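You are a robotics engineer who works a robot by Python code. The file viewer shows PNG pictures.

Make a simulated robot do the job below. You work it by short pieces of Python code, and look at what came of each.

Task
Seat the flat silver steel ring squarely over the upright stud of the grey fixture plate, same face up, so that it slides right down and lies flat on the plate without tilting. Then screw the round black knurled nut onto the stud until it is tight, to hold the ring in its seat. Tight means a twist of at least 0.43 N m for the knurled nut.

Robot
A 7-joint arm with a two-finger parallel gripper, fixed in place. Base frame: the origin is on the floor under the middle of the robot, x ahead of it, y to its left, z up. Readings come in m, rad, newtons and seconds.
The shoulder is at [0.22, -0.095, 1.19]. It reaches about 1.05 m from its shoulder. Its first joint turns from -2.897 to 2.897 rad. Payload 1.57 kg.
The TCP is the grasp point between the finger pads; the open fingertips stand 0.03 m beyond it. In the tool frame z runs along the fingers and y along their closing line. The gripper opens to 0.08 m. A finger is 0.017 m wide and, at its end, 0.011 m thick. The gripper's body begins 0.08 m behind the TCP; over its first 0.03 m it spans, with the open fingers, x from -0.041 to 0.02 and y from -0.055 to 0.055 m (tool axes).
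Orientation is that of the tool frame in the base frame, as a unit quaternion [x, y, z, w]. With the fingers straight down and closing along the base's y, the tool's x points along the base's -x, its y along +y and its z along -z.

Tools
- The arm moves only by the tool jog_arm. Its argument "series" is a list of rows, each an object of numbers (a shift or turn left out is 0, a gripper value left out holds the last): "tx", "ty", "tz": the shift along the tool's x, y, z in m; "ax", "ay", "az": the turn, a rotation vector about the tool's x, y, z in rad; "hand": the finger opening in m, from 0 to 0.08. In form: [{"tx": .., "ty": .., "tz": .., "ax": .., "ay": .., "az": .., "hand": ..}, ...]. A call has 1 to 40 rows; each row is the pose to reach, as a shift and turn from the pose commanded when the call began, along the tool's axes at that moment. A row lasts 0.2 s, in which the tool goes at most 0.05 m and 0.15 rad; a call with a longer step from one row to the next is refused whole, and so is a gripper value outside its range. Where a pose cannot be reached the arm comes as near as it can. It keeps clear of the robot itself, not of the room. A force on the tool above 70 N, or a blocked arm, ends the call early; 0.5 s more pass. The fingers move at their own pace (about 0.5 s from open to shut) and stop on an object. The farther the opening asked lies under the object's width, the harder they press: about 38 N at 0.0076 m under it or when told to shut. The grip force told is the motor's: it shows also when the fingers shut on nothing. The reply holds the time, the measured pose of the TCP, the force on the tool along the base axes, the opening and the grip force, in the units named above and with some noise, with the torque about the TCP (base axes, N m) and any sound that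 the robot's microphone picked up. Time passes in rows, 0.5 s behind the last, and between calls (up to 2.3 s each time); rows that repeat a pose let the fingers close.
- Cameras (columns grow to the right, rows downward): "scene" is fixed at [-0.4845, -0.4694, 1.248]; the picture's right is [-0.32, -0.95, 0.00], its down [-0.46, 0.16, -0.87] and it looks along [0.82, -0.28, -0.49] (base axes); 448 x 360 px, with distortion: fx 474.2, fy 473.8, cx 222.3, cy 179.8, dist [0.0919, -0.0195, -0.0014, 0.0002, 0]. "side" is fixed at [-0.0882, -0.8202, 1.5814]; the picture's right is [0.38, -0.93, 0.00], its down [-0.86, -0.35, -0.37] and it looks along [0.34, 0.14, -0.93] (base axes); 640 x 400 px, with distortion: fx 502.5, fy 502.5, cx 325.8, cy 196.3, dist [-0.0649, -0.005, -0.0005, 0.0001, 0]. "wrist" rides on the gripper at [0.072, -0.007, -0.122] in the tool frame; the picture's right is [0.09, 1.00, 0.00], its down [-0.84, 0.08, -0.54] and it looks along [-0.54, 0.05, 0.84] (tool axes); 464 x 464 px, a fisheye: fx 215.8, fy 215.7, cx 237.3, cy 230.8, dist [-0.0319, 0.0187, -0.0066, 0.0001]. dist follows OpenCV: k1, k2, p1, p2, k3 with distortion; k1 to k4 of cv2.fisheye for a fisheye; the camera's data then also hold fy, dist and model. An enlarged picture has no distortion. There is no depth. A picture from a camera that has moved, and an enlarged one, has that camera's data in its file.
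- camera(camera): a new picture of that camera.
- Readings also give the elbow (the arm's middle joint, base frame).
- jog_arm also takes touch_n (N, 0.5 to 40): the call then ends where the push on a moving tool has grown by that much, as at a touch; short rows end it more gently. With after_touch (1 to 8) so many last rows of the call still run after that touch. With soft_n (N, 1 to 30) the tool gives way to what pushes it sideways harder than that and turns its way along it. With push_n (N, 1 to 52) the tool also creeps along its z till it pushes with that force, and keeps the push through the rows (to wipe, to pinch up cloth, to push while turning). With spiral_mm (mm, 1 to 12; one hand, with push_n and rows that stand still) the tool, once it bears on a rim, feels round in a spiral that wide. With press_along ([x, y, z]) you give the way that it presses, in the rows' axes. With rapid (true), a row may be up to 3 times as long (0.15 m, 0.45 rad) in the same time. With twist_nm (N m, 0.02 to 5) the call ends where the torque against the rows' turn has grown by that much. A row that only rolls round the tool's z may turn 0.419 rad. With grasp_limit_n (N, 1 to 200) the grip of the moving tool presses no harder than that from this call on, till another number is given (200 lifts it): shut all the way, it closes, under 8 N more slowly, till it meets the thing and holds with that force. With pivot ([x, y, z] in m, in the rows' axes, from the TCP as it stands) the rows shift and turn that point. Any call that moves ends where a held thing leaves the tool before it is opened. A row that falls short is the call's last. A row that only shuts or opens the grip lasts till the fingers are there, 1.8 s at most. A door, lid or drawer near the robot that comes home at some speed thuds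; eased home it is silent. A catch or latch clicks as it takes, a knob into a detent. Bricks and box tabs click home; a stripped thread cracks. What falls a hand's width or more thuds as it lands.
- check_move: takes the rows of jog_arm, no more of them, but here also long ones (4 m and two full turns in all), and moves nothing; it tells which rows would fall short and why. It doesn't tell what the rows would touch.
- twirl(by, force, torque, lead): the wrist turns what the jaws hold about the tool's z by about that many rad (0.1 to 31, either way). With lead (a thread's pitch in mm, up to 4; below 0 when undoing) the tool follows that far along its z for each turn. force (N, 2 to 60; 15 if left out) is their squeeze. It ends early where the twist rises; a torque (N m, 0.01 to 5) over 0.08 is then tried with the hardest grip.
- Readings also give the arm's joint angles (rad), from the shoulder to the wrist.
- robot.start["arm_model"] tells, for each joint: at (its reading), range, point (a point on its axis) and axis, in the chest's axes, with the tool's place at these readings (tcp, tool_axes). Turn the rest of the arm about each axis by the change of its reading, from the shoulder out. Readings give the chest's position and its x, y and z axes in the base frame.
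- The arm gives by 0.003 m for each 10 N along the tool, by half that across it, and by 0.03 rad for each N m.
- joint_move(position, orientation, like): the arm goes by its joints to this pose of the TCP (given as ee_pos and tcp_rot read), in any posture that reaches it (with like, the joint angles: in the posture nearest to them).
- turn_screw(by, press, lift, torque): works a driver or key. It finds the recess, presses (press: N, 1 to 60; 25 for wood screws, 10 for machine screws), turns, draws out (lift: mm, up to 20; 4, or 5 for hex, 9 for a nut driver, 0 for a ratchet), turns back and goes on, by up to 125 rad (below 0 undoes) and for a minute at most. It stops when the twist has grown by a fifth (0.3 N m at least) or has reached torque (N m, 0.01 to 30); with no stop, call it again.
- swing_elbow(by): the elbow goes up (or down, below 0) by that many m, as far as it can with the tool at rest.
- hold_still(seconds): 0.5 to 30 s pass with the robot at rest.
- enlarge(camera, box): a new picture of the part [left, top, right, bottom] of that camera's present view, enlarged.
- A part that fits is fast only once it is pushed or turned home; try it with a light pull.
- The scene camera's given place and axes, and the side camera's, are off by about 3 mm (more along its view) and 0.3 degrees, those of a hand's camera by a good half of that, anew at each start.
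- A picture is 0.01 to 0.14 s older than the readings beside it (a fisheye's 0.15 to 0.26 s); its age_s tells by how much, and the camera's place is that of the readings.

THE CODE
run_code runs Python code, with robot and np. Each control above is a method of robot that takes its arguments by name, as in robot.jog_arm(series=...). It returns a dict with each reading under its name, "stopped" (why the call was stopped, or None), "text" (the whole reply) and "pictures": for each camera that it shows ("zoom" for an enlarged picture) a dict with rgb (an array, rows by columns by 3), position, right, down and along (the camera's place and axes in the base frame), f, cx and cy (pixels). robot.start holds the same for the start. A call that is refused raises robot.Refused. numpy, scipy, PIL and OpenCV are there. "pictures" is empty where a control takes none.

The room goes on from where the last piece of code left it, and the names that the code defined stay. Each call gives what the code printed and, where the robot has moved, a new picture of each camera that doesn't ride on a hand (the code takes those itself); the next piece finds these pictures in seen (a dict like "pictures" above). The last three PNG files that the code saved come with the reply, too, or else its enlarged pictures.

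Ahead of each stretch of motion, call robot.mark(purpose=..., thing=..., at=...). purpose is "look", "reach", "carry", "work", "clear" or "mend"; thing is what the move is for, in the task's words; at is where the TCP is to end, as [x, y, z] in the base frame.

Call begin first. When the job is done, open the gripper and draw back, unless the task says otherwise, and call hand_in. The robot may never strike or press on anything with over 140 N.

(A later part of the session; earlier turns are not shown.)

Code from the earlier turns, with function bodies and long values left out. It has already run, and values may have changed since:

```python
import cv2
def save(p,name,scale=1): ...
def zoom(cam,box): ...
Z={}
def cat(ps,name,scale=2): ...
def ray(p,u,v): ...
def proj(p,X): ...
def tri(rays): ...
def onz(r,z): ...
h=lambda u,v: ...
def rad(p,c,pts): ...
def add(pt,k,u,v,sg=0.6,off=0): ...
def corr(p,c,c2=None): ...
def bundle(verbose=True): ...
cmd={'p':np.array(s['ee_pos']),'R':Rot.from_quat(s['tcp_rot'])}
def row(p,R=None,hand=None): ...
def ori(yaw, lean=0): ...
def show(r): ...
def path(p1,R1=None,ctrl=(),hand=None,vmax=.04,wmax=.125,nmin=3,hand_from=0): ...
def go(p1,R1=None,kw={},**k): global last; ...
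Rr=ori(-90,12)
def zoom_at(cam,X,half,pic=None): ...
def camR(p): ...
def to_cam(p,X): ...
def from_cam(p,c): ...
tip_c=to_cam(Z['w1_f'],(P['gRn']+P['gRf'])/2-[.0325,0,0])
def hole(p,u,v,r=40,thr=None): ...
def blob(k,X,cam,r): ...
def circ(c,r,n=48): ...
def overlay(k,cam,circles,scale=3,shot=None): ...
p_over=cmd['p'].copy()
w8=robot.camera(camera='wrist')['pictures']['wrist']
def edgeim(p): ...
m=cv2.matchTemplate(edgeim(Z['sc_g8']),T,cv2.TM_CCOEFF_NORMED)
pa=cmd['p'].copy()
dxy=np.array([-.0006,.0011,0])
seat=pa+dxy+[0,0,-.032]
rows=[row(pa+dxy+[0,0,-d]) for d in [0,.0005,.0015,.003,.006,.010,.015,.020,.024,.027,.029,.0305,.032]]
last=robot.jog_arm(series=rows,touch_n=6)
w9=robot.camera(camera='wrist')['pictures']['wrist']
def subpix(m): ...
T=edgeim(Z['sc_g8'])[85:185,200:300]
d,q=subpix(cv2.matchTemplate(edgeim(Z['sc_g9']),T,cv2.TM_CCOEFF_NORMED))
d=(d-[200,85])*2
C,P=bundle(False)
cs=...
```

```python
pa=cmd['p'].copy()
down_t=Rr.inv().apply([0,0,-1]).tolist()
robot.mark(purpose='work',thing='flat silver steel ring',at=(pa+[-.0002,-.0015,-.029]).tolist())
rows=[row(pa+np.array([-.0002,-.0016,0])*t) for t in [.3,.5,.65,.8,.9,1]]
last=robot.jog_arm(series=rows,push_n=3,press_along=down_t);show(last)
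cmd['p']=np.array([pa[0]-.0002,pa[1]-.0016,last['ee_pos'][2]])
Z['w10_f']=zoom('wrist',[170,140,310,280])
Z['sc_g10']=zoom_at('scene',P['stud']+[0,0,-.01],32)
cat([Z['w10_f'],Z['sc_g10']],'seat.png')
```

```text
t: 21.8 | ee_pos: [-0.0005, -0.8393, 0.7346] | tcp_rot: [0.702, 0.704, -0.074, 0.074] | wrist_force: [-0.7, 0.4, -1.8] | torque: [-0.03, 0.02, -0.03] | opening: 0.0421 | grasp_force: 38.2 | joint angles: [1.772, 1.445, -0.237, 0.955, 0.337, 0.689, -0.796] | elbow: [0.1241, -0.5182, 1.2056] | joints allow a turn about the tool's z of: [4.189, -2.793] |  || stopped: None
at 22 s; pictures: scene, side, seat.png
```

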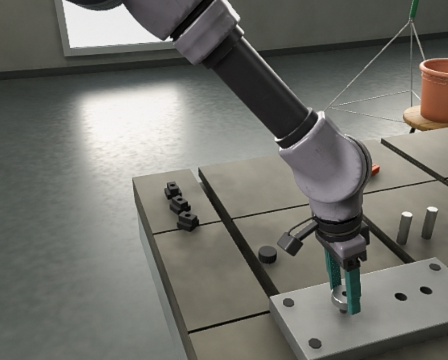

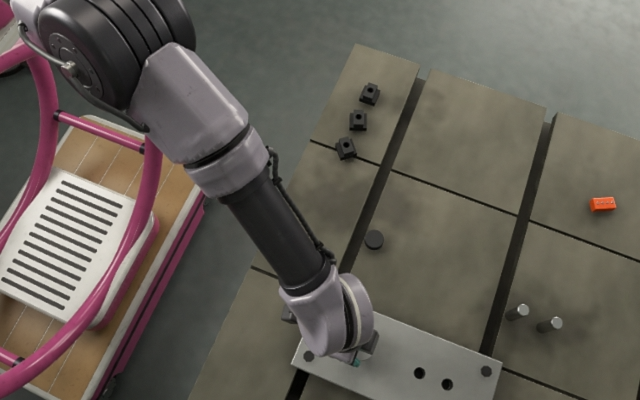

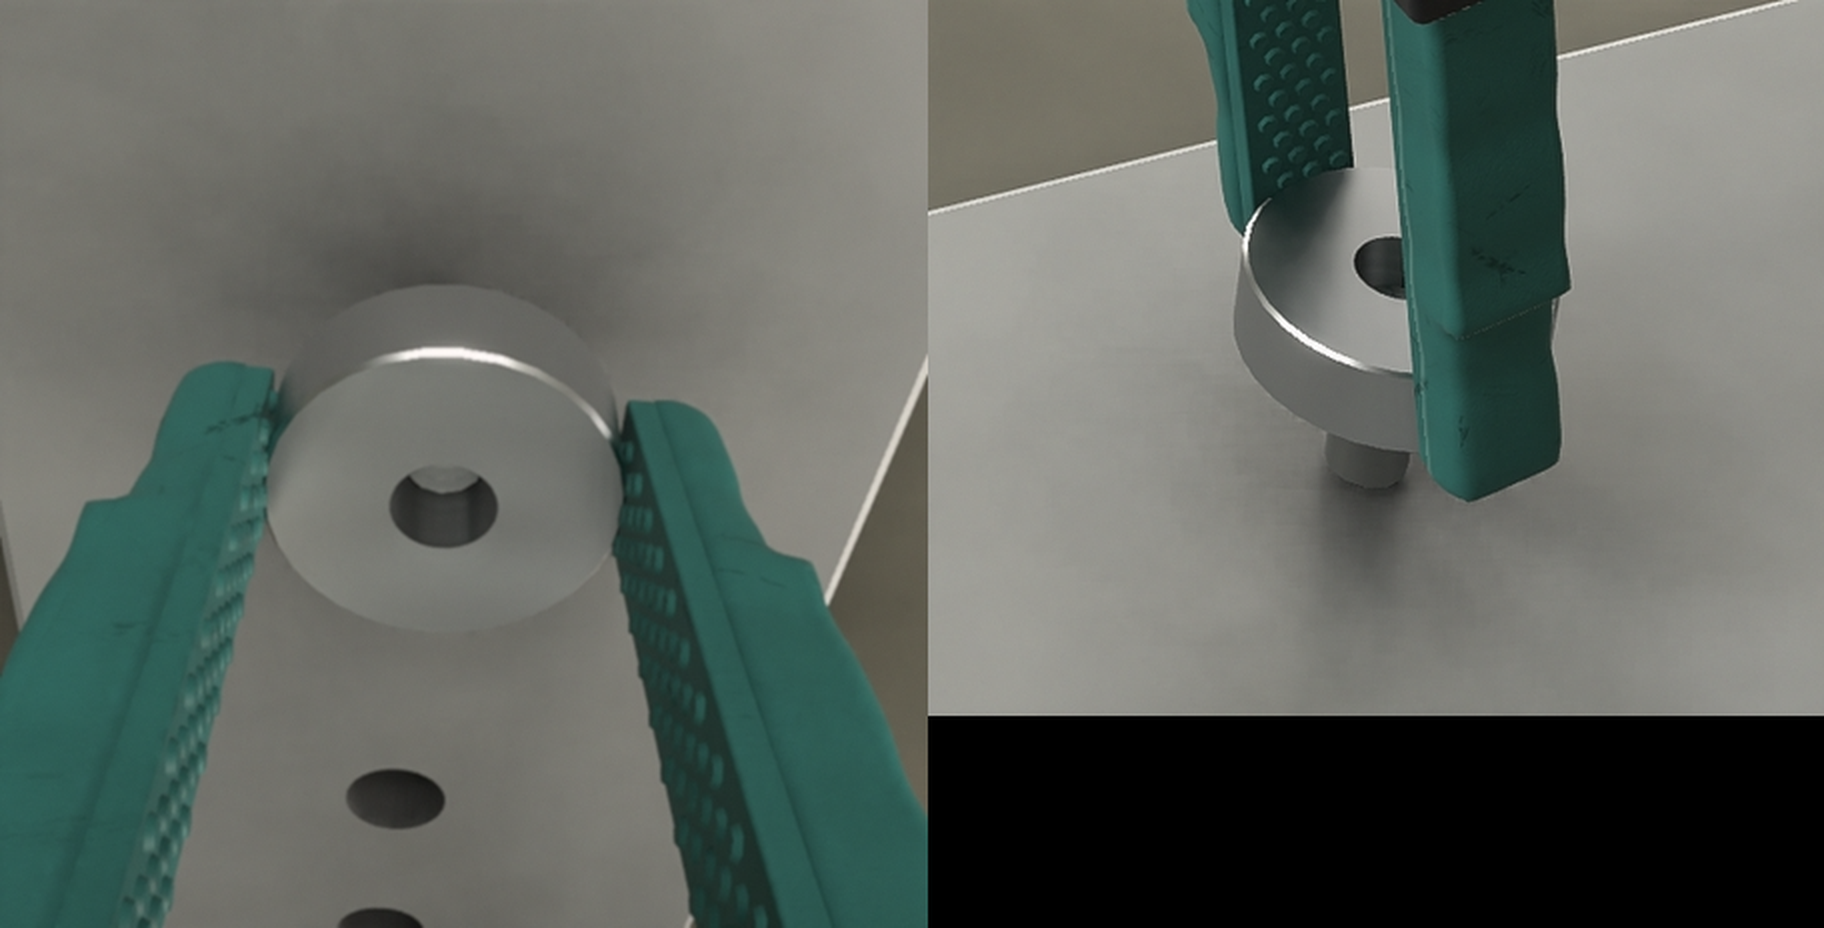

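```python
pa=cmd['p'].copy()
seat=pa+[0,0,-.025]
robot.mark(purpose='carry',thing='flat silver steel ring',at=seat.tolist())
rows=[row(pa+[0,0,-d]) for d in [.004,.009,.014,.018,.0205,.022,.0235,.025]]
last=robot.jog_arm(series=rows,touch_n=6);show(last)
cmd['p']=np.array([seat[0],seat[1],last['ee_pos'][2]]) if last['stopped'] else seat
Z['w11_f']=zoom('wrist',[170,140,310,280])
Z['sc_g11']=zoom_at('scene',P['stud']+[0,0,-.01],32)
cat([Z['w11_f'],Z['sc_g11']],'seat.png')
```

```text
t: 24.2 | ee_pos: [0.0012, -0.839, 0.7119] | tcp_rot: [0.702, 0.704, -0.074, 0.074] | wrist_force: [-0.8, 0.9, -0.9] | torque: [-0.01, -0.01, -0.03] | opening: 0.0421 | grasp_force: 37.8 | joint angles: [1.775, 1.494, -0.236, 0.909, 0.339, 0.684, -0.787] | elbow: [0.1205, -0.5217, 1.1818] | joints allow a turn about the tool's z of: [4.189, -2.793] |  || stopped: stopped in row 8: the force on the tool changed by as much as was asked; the commanded pose now lies on the row's line, as far along as the tool got
  extra: stopped in row 8: the force on the tool changed by as much as was asked; the commanded pose now lies on the row's line, as far along as the tool got
at 24 s; pictures: scene, side, seat.png
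```

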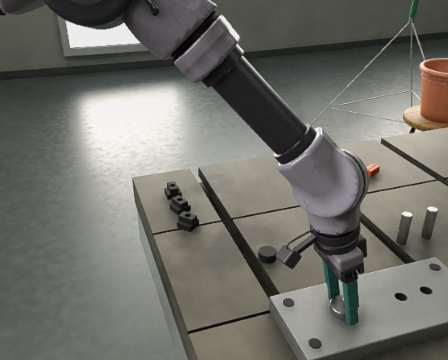

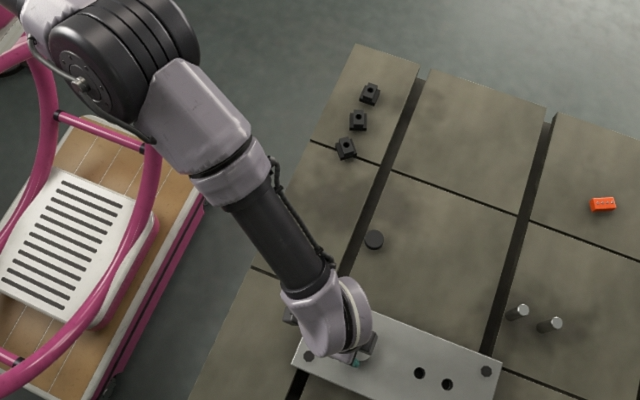

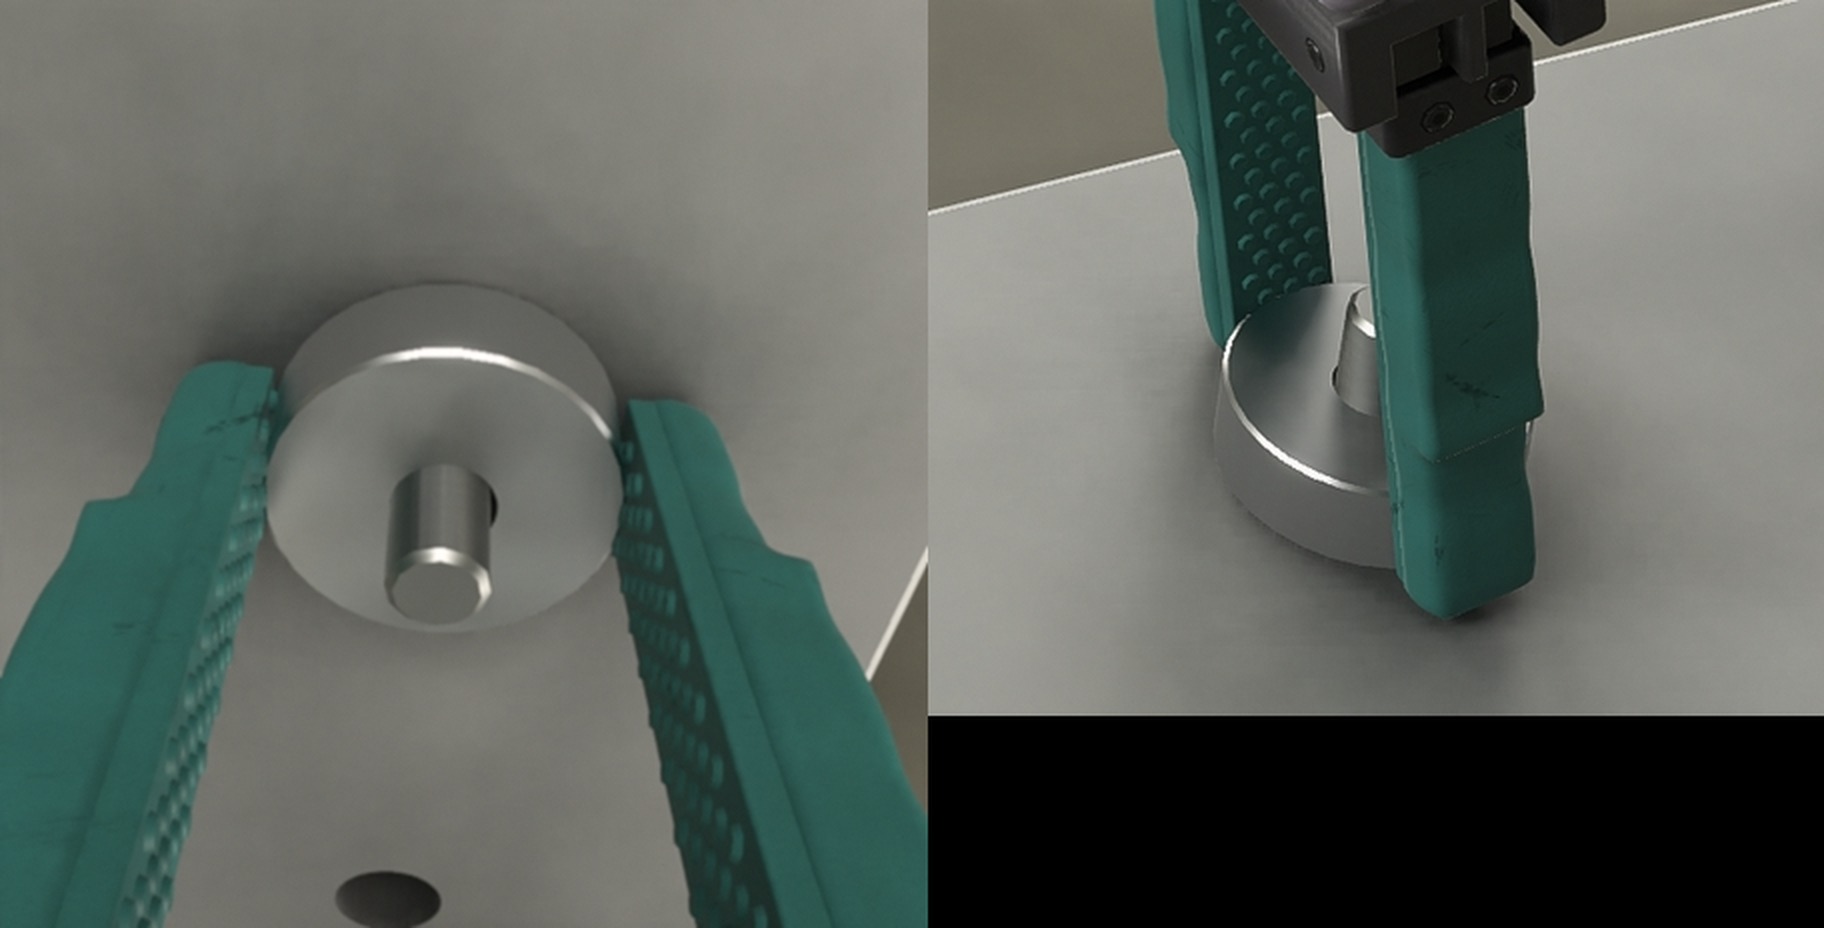

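```python
add('stud','w11_f',437.5,594,1.5);add('h1','w11_f',388,902,1)
add('nut','w7_nut',423,541,3)
C,P=bundle(False);print(P['nut'],P['stud'])
Rn=ori(0,0)
pre=np.array([P['nut'][0]+.0008,P['nut'][1]+.0008,.6827+.035])
print(robot.check_move(series=[row(cmd['p']+[0,0,.05]),row(pre,Rn),row(pre-[0,0,.04],Rn),row(pre+[0,0,.05],Rn),row([.001,-.845,.76],Rn),row([.001,-.845,.72],Rn)])['text'])
robot.mark(purpose='clear',thing='flat silver steel ring',at=cmd['p'].tolist())
last=robot.jog_arm(series=[row(cmd['p'],hand=.06)]);show(last)
if last['opening']>.055:
    robot.mark(purpose='reach',thing='round black knurled nut',at=pre.tolist())
    go(pre,Rn,ctrl=[cmd['p']+[0,0,.11],pre+[-.02,0,.06]])
    Z['w12_f']=zoom('wrist',[170,140,310,280])
    Z['sc_n12']=zoom_at('scene',P['nut']+[0,0,.015],30)
    Z['sc_s12']=zoom('scene',[314,275,374,335]);Z['sd_s12']=zoom('side',[327,315,393,381])
    cat([Z['w12_f'],Z['sc_n12']],'prenut.png');cat([Z['sc_s12'],Z['sd_s12']],'ringseated.png')
```

```text
[ 0.2007 -0.7994  0.6702] [ 0.0007 -0.8445  0.7121]
every row is in reach
t: 24.9 | ee_pos: [0.0008, -0.839, 0.7118] | tcp_rot: [0.702, 0.704, -0.073, 0.073] | wrist_force: [0.2, -0.6, -0.1] | mean force: [0.37, 0.86, -0.09] | torque: [0.02, 0.02, -0.01] | opening: 0.0603 | grasp_force: 0.1 | joint angles: [1.775, 1.497, -0.237, 0.901, 0.335, 0.689, -0.785] | elbow: [0.1197, -0.5178, 1.1807] | joints allow a turn about the tool's z of: [4.189, -2.793] |  || stopped: None
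t: 29.1 | ee_pos: [0.2003, -0.8011, 0.7186] | tcp_rot: [-0.001, 1.0, 0.001, 0.001] | wrist_force: [-0.6, -0.2, 0.0] | torque: [-0.03, 0.0, 0.01] | opening: 0.0603 | grasp_force: 0.0 | joint angles: [1.602, 1.4, 0.003, 1.08, -0.202, 0.768, -1.799] | elbow: [0.2086, -0.5312, 1.2227] | joints allow a turn about the tool's z of: [5.585, -1.571] |  || stopped: None
  err mm [-1.2 -2.5  0.9] rot (base) [ 0.002 -0.002  0.002]
at 29 s; pictures: scene, side, prenut.png
```

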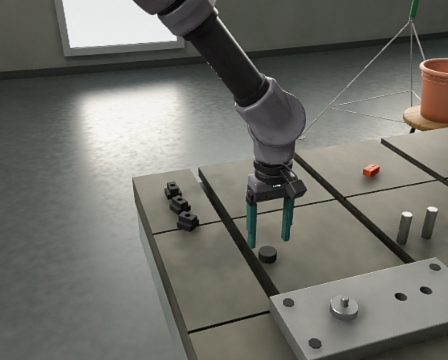

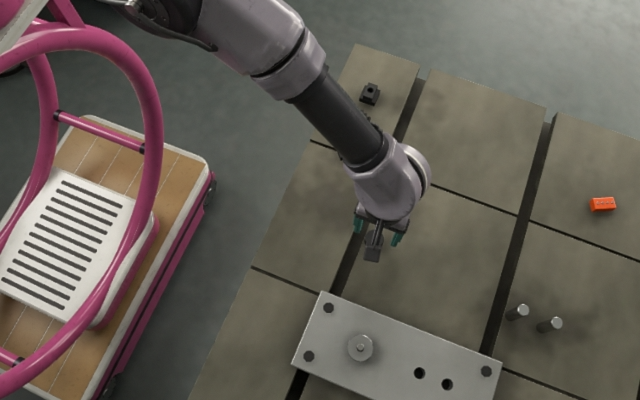

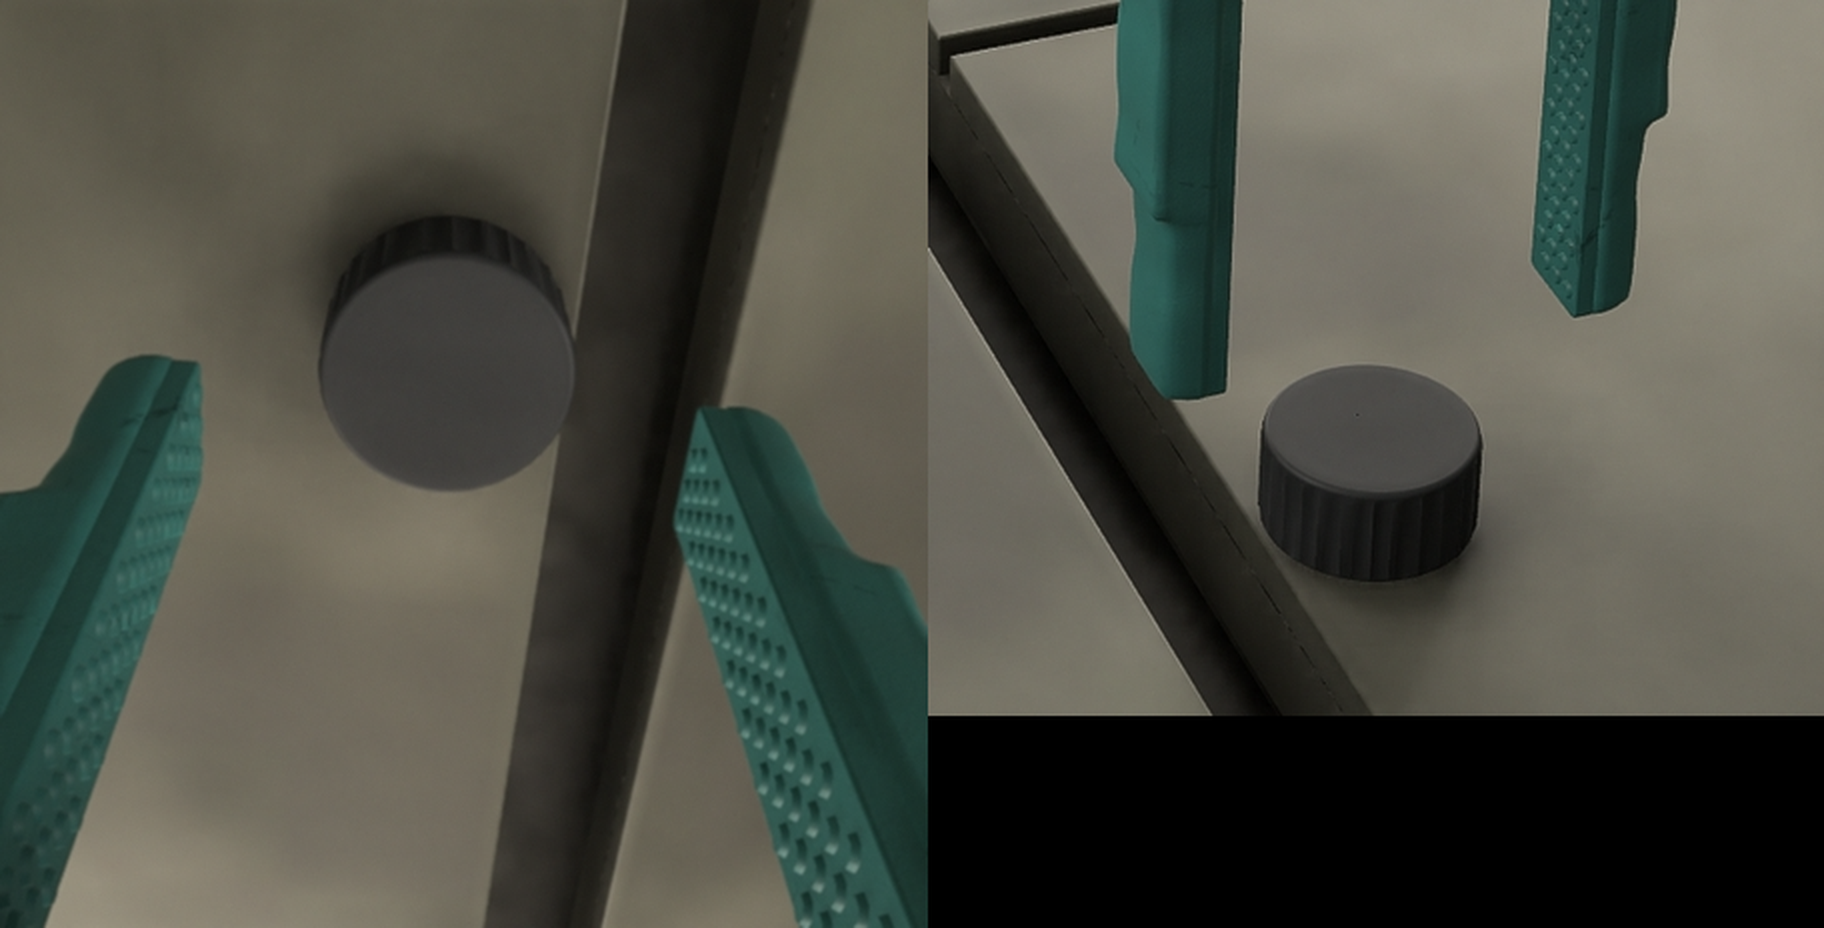

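View /workdir/runs/start0/ringseated.png

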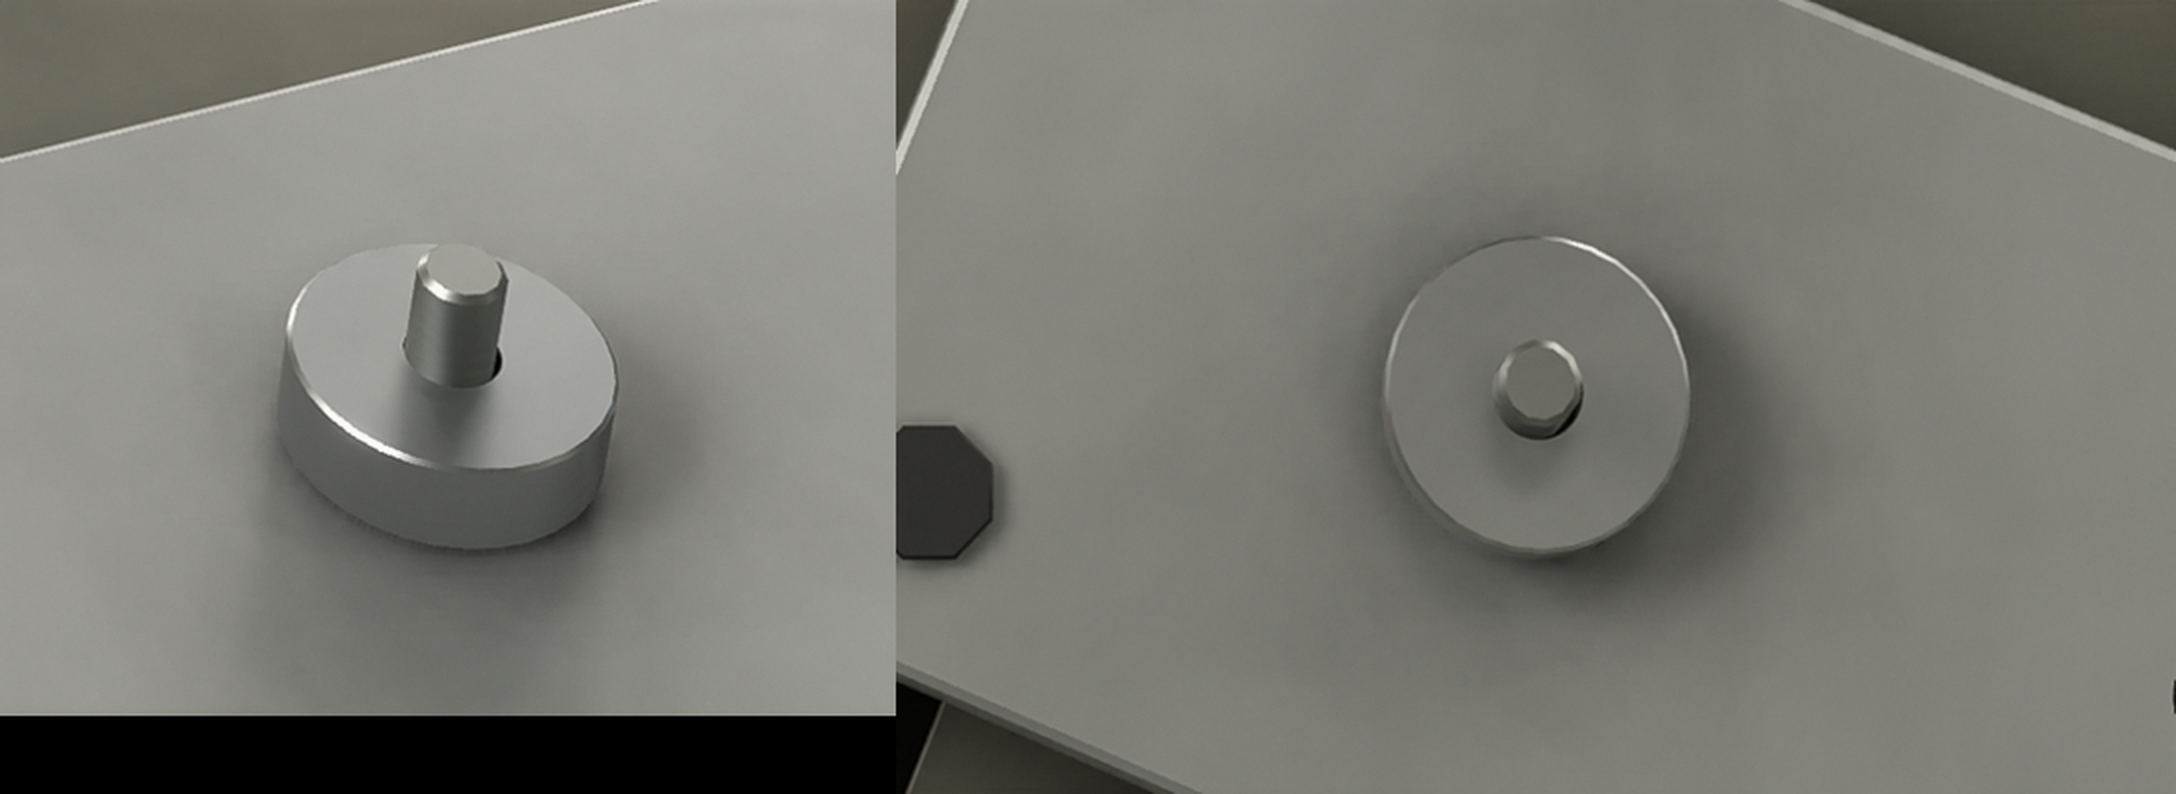

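```python
add('nut','w12_f',447,376,1.5)
add('nLn','w12_f',197,362.5,1);add('nLn','sc_n12',1575,317,1,928)
add('nLf','w12_f',202,484,1);add('nLf','sc_n12',1532,263,1,928)
add('nRn','w12_f',700,407.5,1);add('nRn','sc_n12',1226,392,1,928)
C,P=bundle(False)
for n in('nLn','nLf','nRn','nut'):print(n,P[n])
mid=(P['nLf']+P['nRn'])/2;print('mid',mid,P['nut']-mid, from_cam(Z['w12_f'],tip_c))
cs=[(P['nut'],.0172),(P['nut']-[0,0,.001],.018),(P['nut']-[0,0,.017],.018)]
save(overlay('sc_n12','scene',cs),'o1.png');save(overlay('w12_f','wrist',cs,3,'w12'),'o2.png')
rc=np.array([P['stud'][0]+.0004,P['stud'][1]-.0002,P['h1'][2]+.0143])
save(overlay('sc_s12','scene',[(rc-[0,0,.0006],.0218),(rc-[0,0,.0137],.0218),(rc,.0065)]),'o3.png')
```

```text
nLn [ 0.1925 -0.8311  0.6915]
nLf [ 0.2088 -0.8307  0.6914]
nRn [ 0.1928 -0.7695  0.6911]
nut [ 0.2007 -0.7994  0.6702]
mid [ 0.2008 -0.8001  0.6912] [-0.0001  0.0007 -0.0211] [ 0.2007 -0.8012  0.6916]
at 29 s; pictures: o1.png, o2.png, o3.png
```

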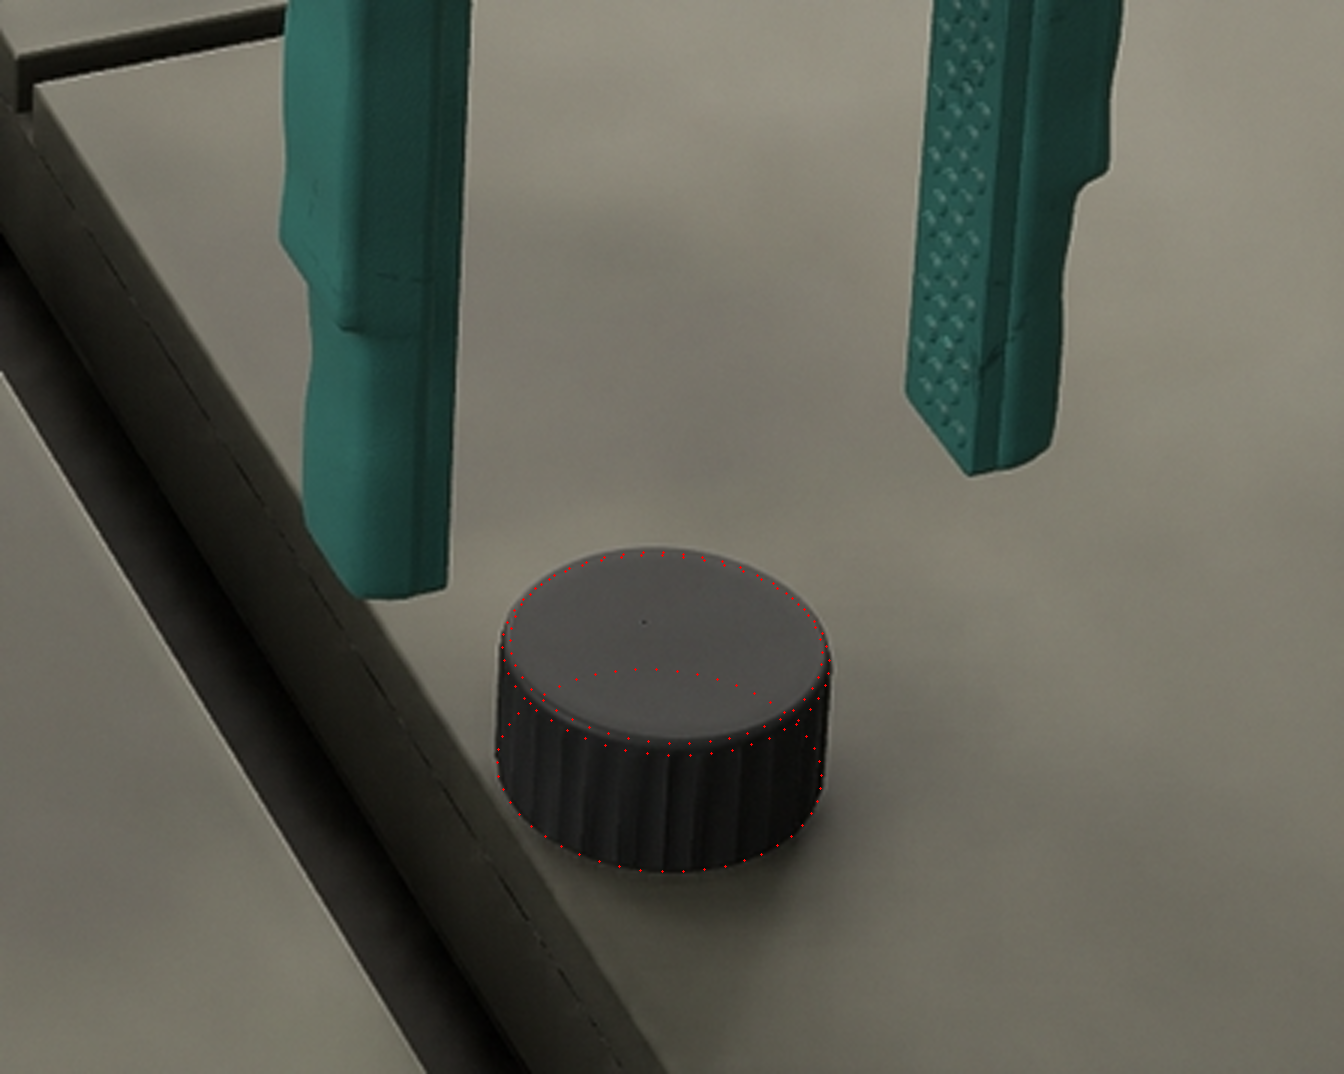

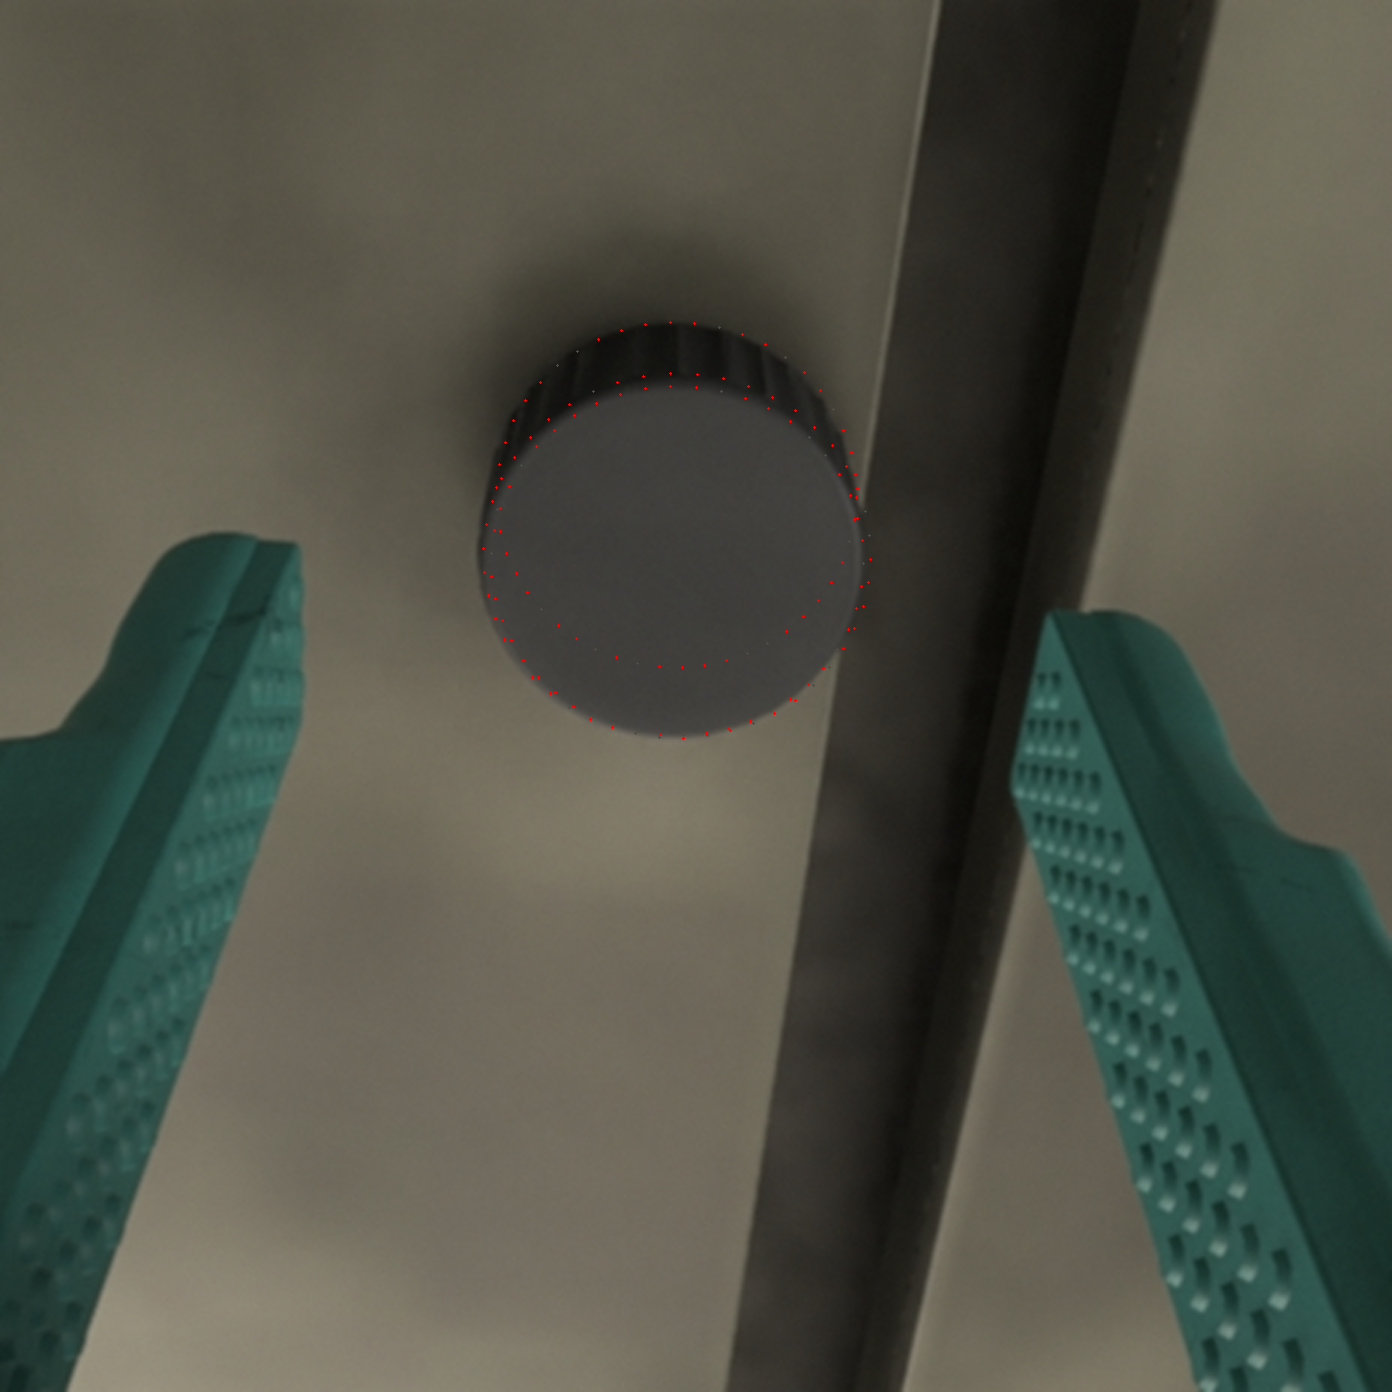

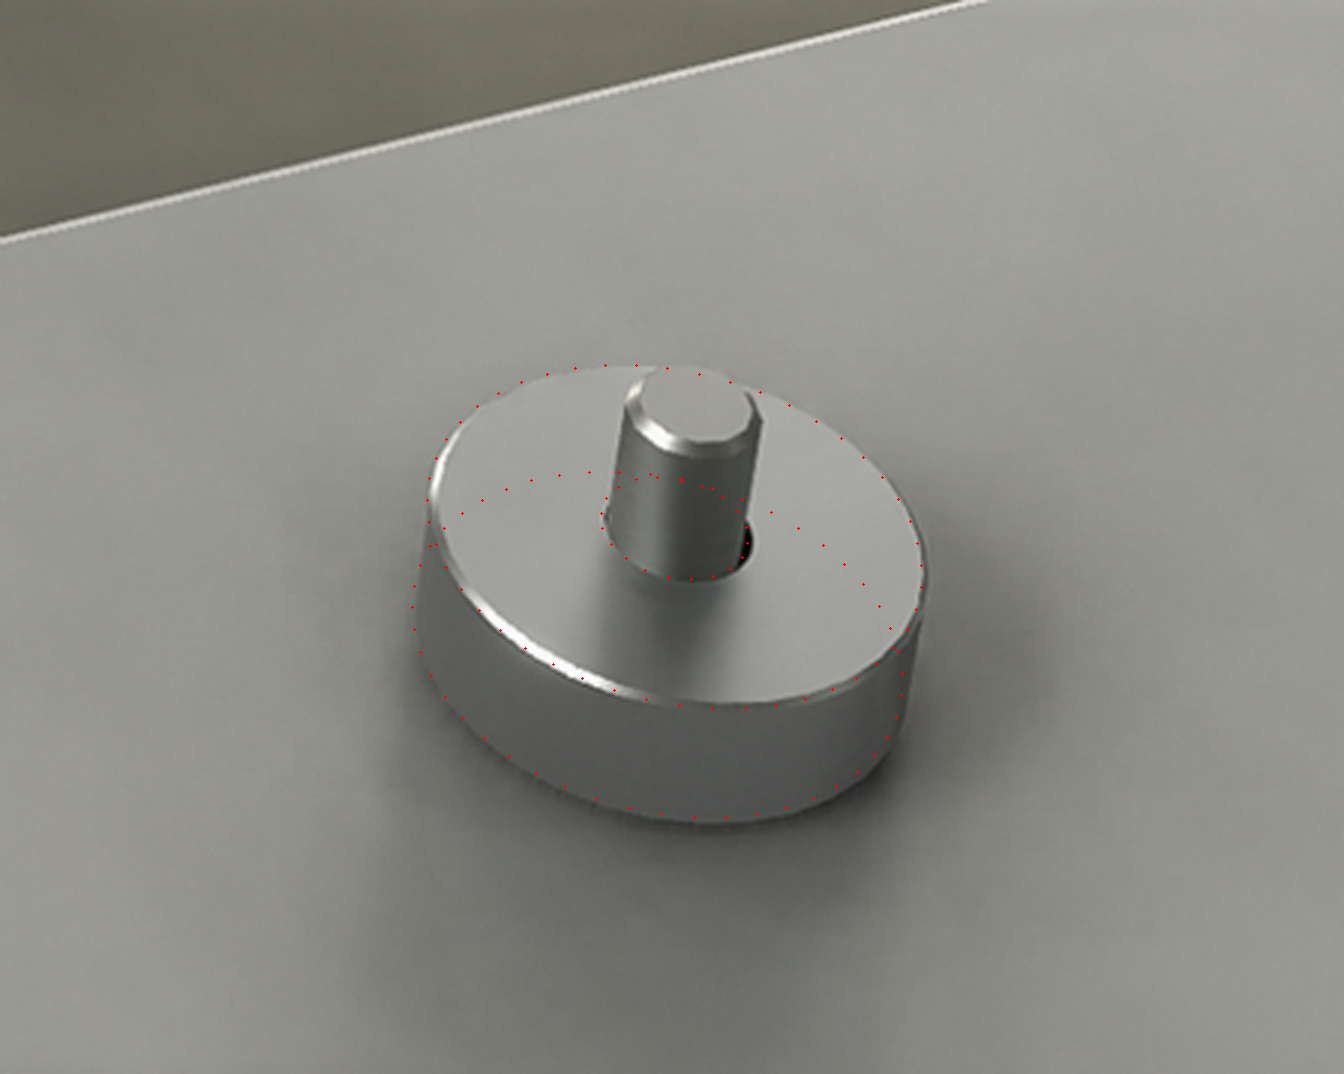

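```python
g=cmd['p']+[-.0001,.0004,-.0355]
robot.mark(purpose='reach',thing='round black knurled nut',at=g.tolist())
rows=path(g,vmax=.013)+[row(g,hand=0.0),row(g,hand=0.0)]
last=robot.jog_arm(series=rows);show(last)
if not last['stopped']:cmd['p']=g.copy()
g_nut=g.copy()
Z['w13_f']=zoom('wrist',[170,140,310,280])
Z['sc_n13']=zoom_at('scene',P['nut']+[0,0,.015],30)
cat([Z['w13_f'],Z['sc_n13']],'gripnut.png')
```

```text
t: 31.5 | ee_pos: [0.2016, -0.7993, 0.6818] | tcp_rot: [0.0, 1.0, -0.002, -0.002] | wrist_force: [0.4, -0.4, 0.0] | mean force: [0.08, -0.04, 0.1] | torque: [0.02, 0.02, -0.03] | opening: 0.0352 | grasp_force: 37.5 | joint angles: [1.599, 1.475, 0.002, 1.016, -0.202, 0.749, -1.787] | elbow: [0.2094, -0.5307, 1.1899] | joints allow a turn about the tool's z of: [5.585, -1.396] |  || stopped: None
at 32 s; pictures: scene, side, gripnut.png
```

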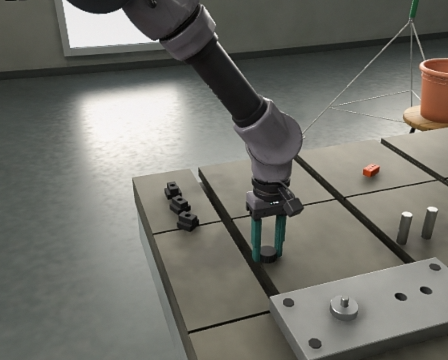

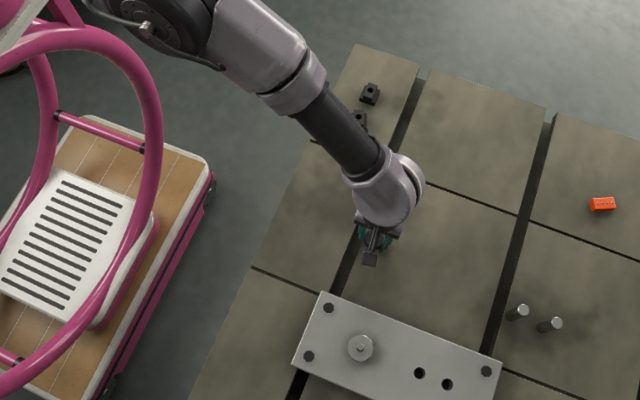

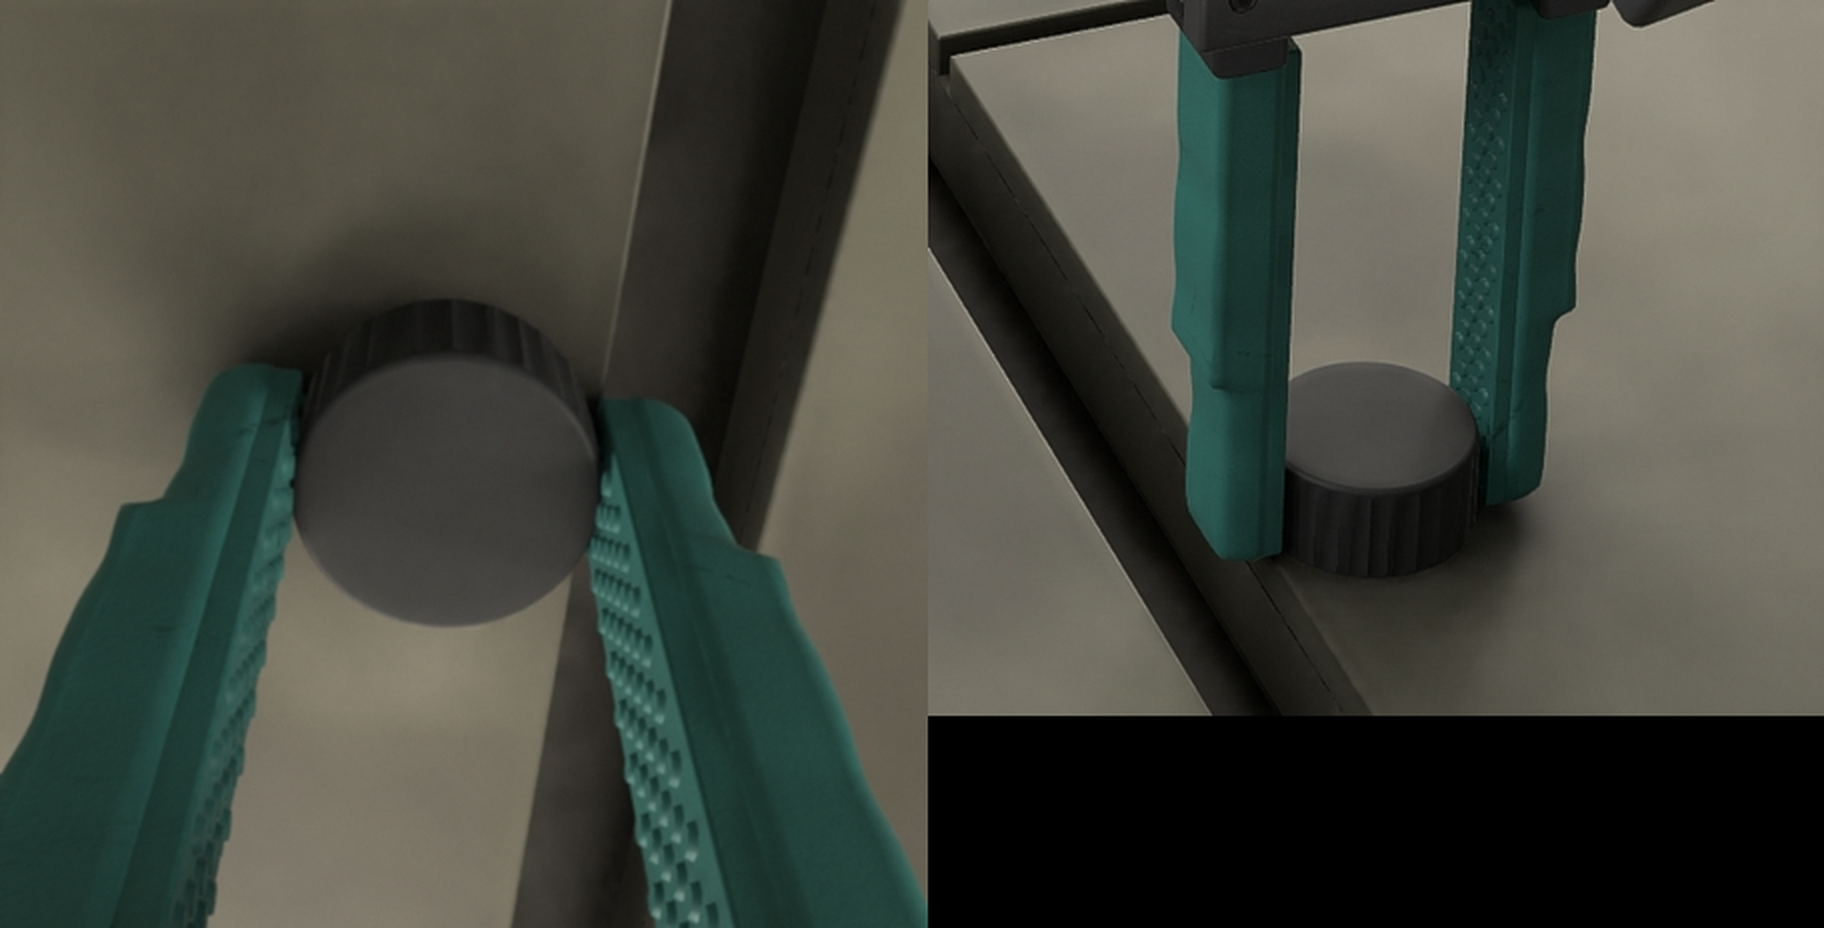

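```python
tgt=g_nut+[P['stud'][0]-.2009,P['stud'][1]+.7988+.0003,.0646]
robot.mark(purpose='carry',thing='round black knurled nut',at=tgt.tolist())
go(tgt,ctrl=[g_nut+[0,0,.07],tgt+[.015,0,.035]],vmax=.028)
w14=robot.camera(camera='wrist')['pictures']['wrist']
Z['w14_f']=zoom('wrist',[170,140,310,280])
Z['sc_s14']=zoom_at('scene',P['stud']+[0,0,.0],32)
save(w14,'w14.png',2);cat([Z['w14_f'],Z['sc_s14']],'overnut.png')
```

```text
t: 34.5 | ee_pos: [0.0013, -0.8452, 0.7435] | tcp_rot: [0.0, 1.0, -0.001, -0.002] | wrist_force: [0.9, 0.3, -0.8] | torque: [0.01, -0.03, 0.01] | opening: 0.0352 | grasp_force: 38.1 | joint angles: [1.857, 1.567, 0.002, 0.59, -0.318, 1.15, -2.169] | elbow: [0.0955, -0.5118, 1.1512] | joints allow a turn about the tool's z of: [5.585, -0.873] |  || stopped: None
  err mm [ 0.1 -1.7 -3.3] rot (base) [-0.002  0.004  0.   ]
at 35 s; pictures: scene, side, w14.png, overnut.png
```

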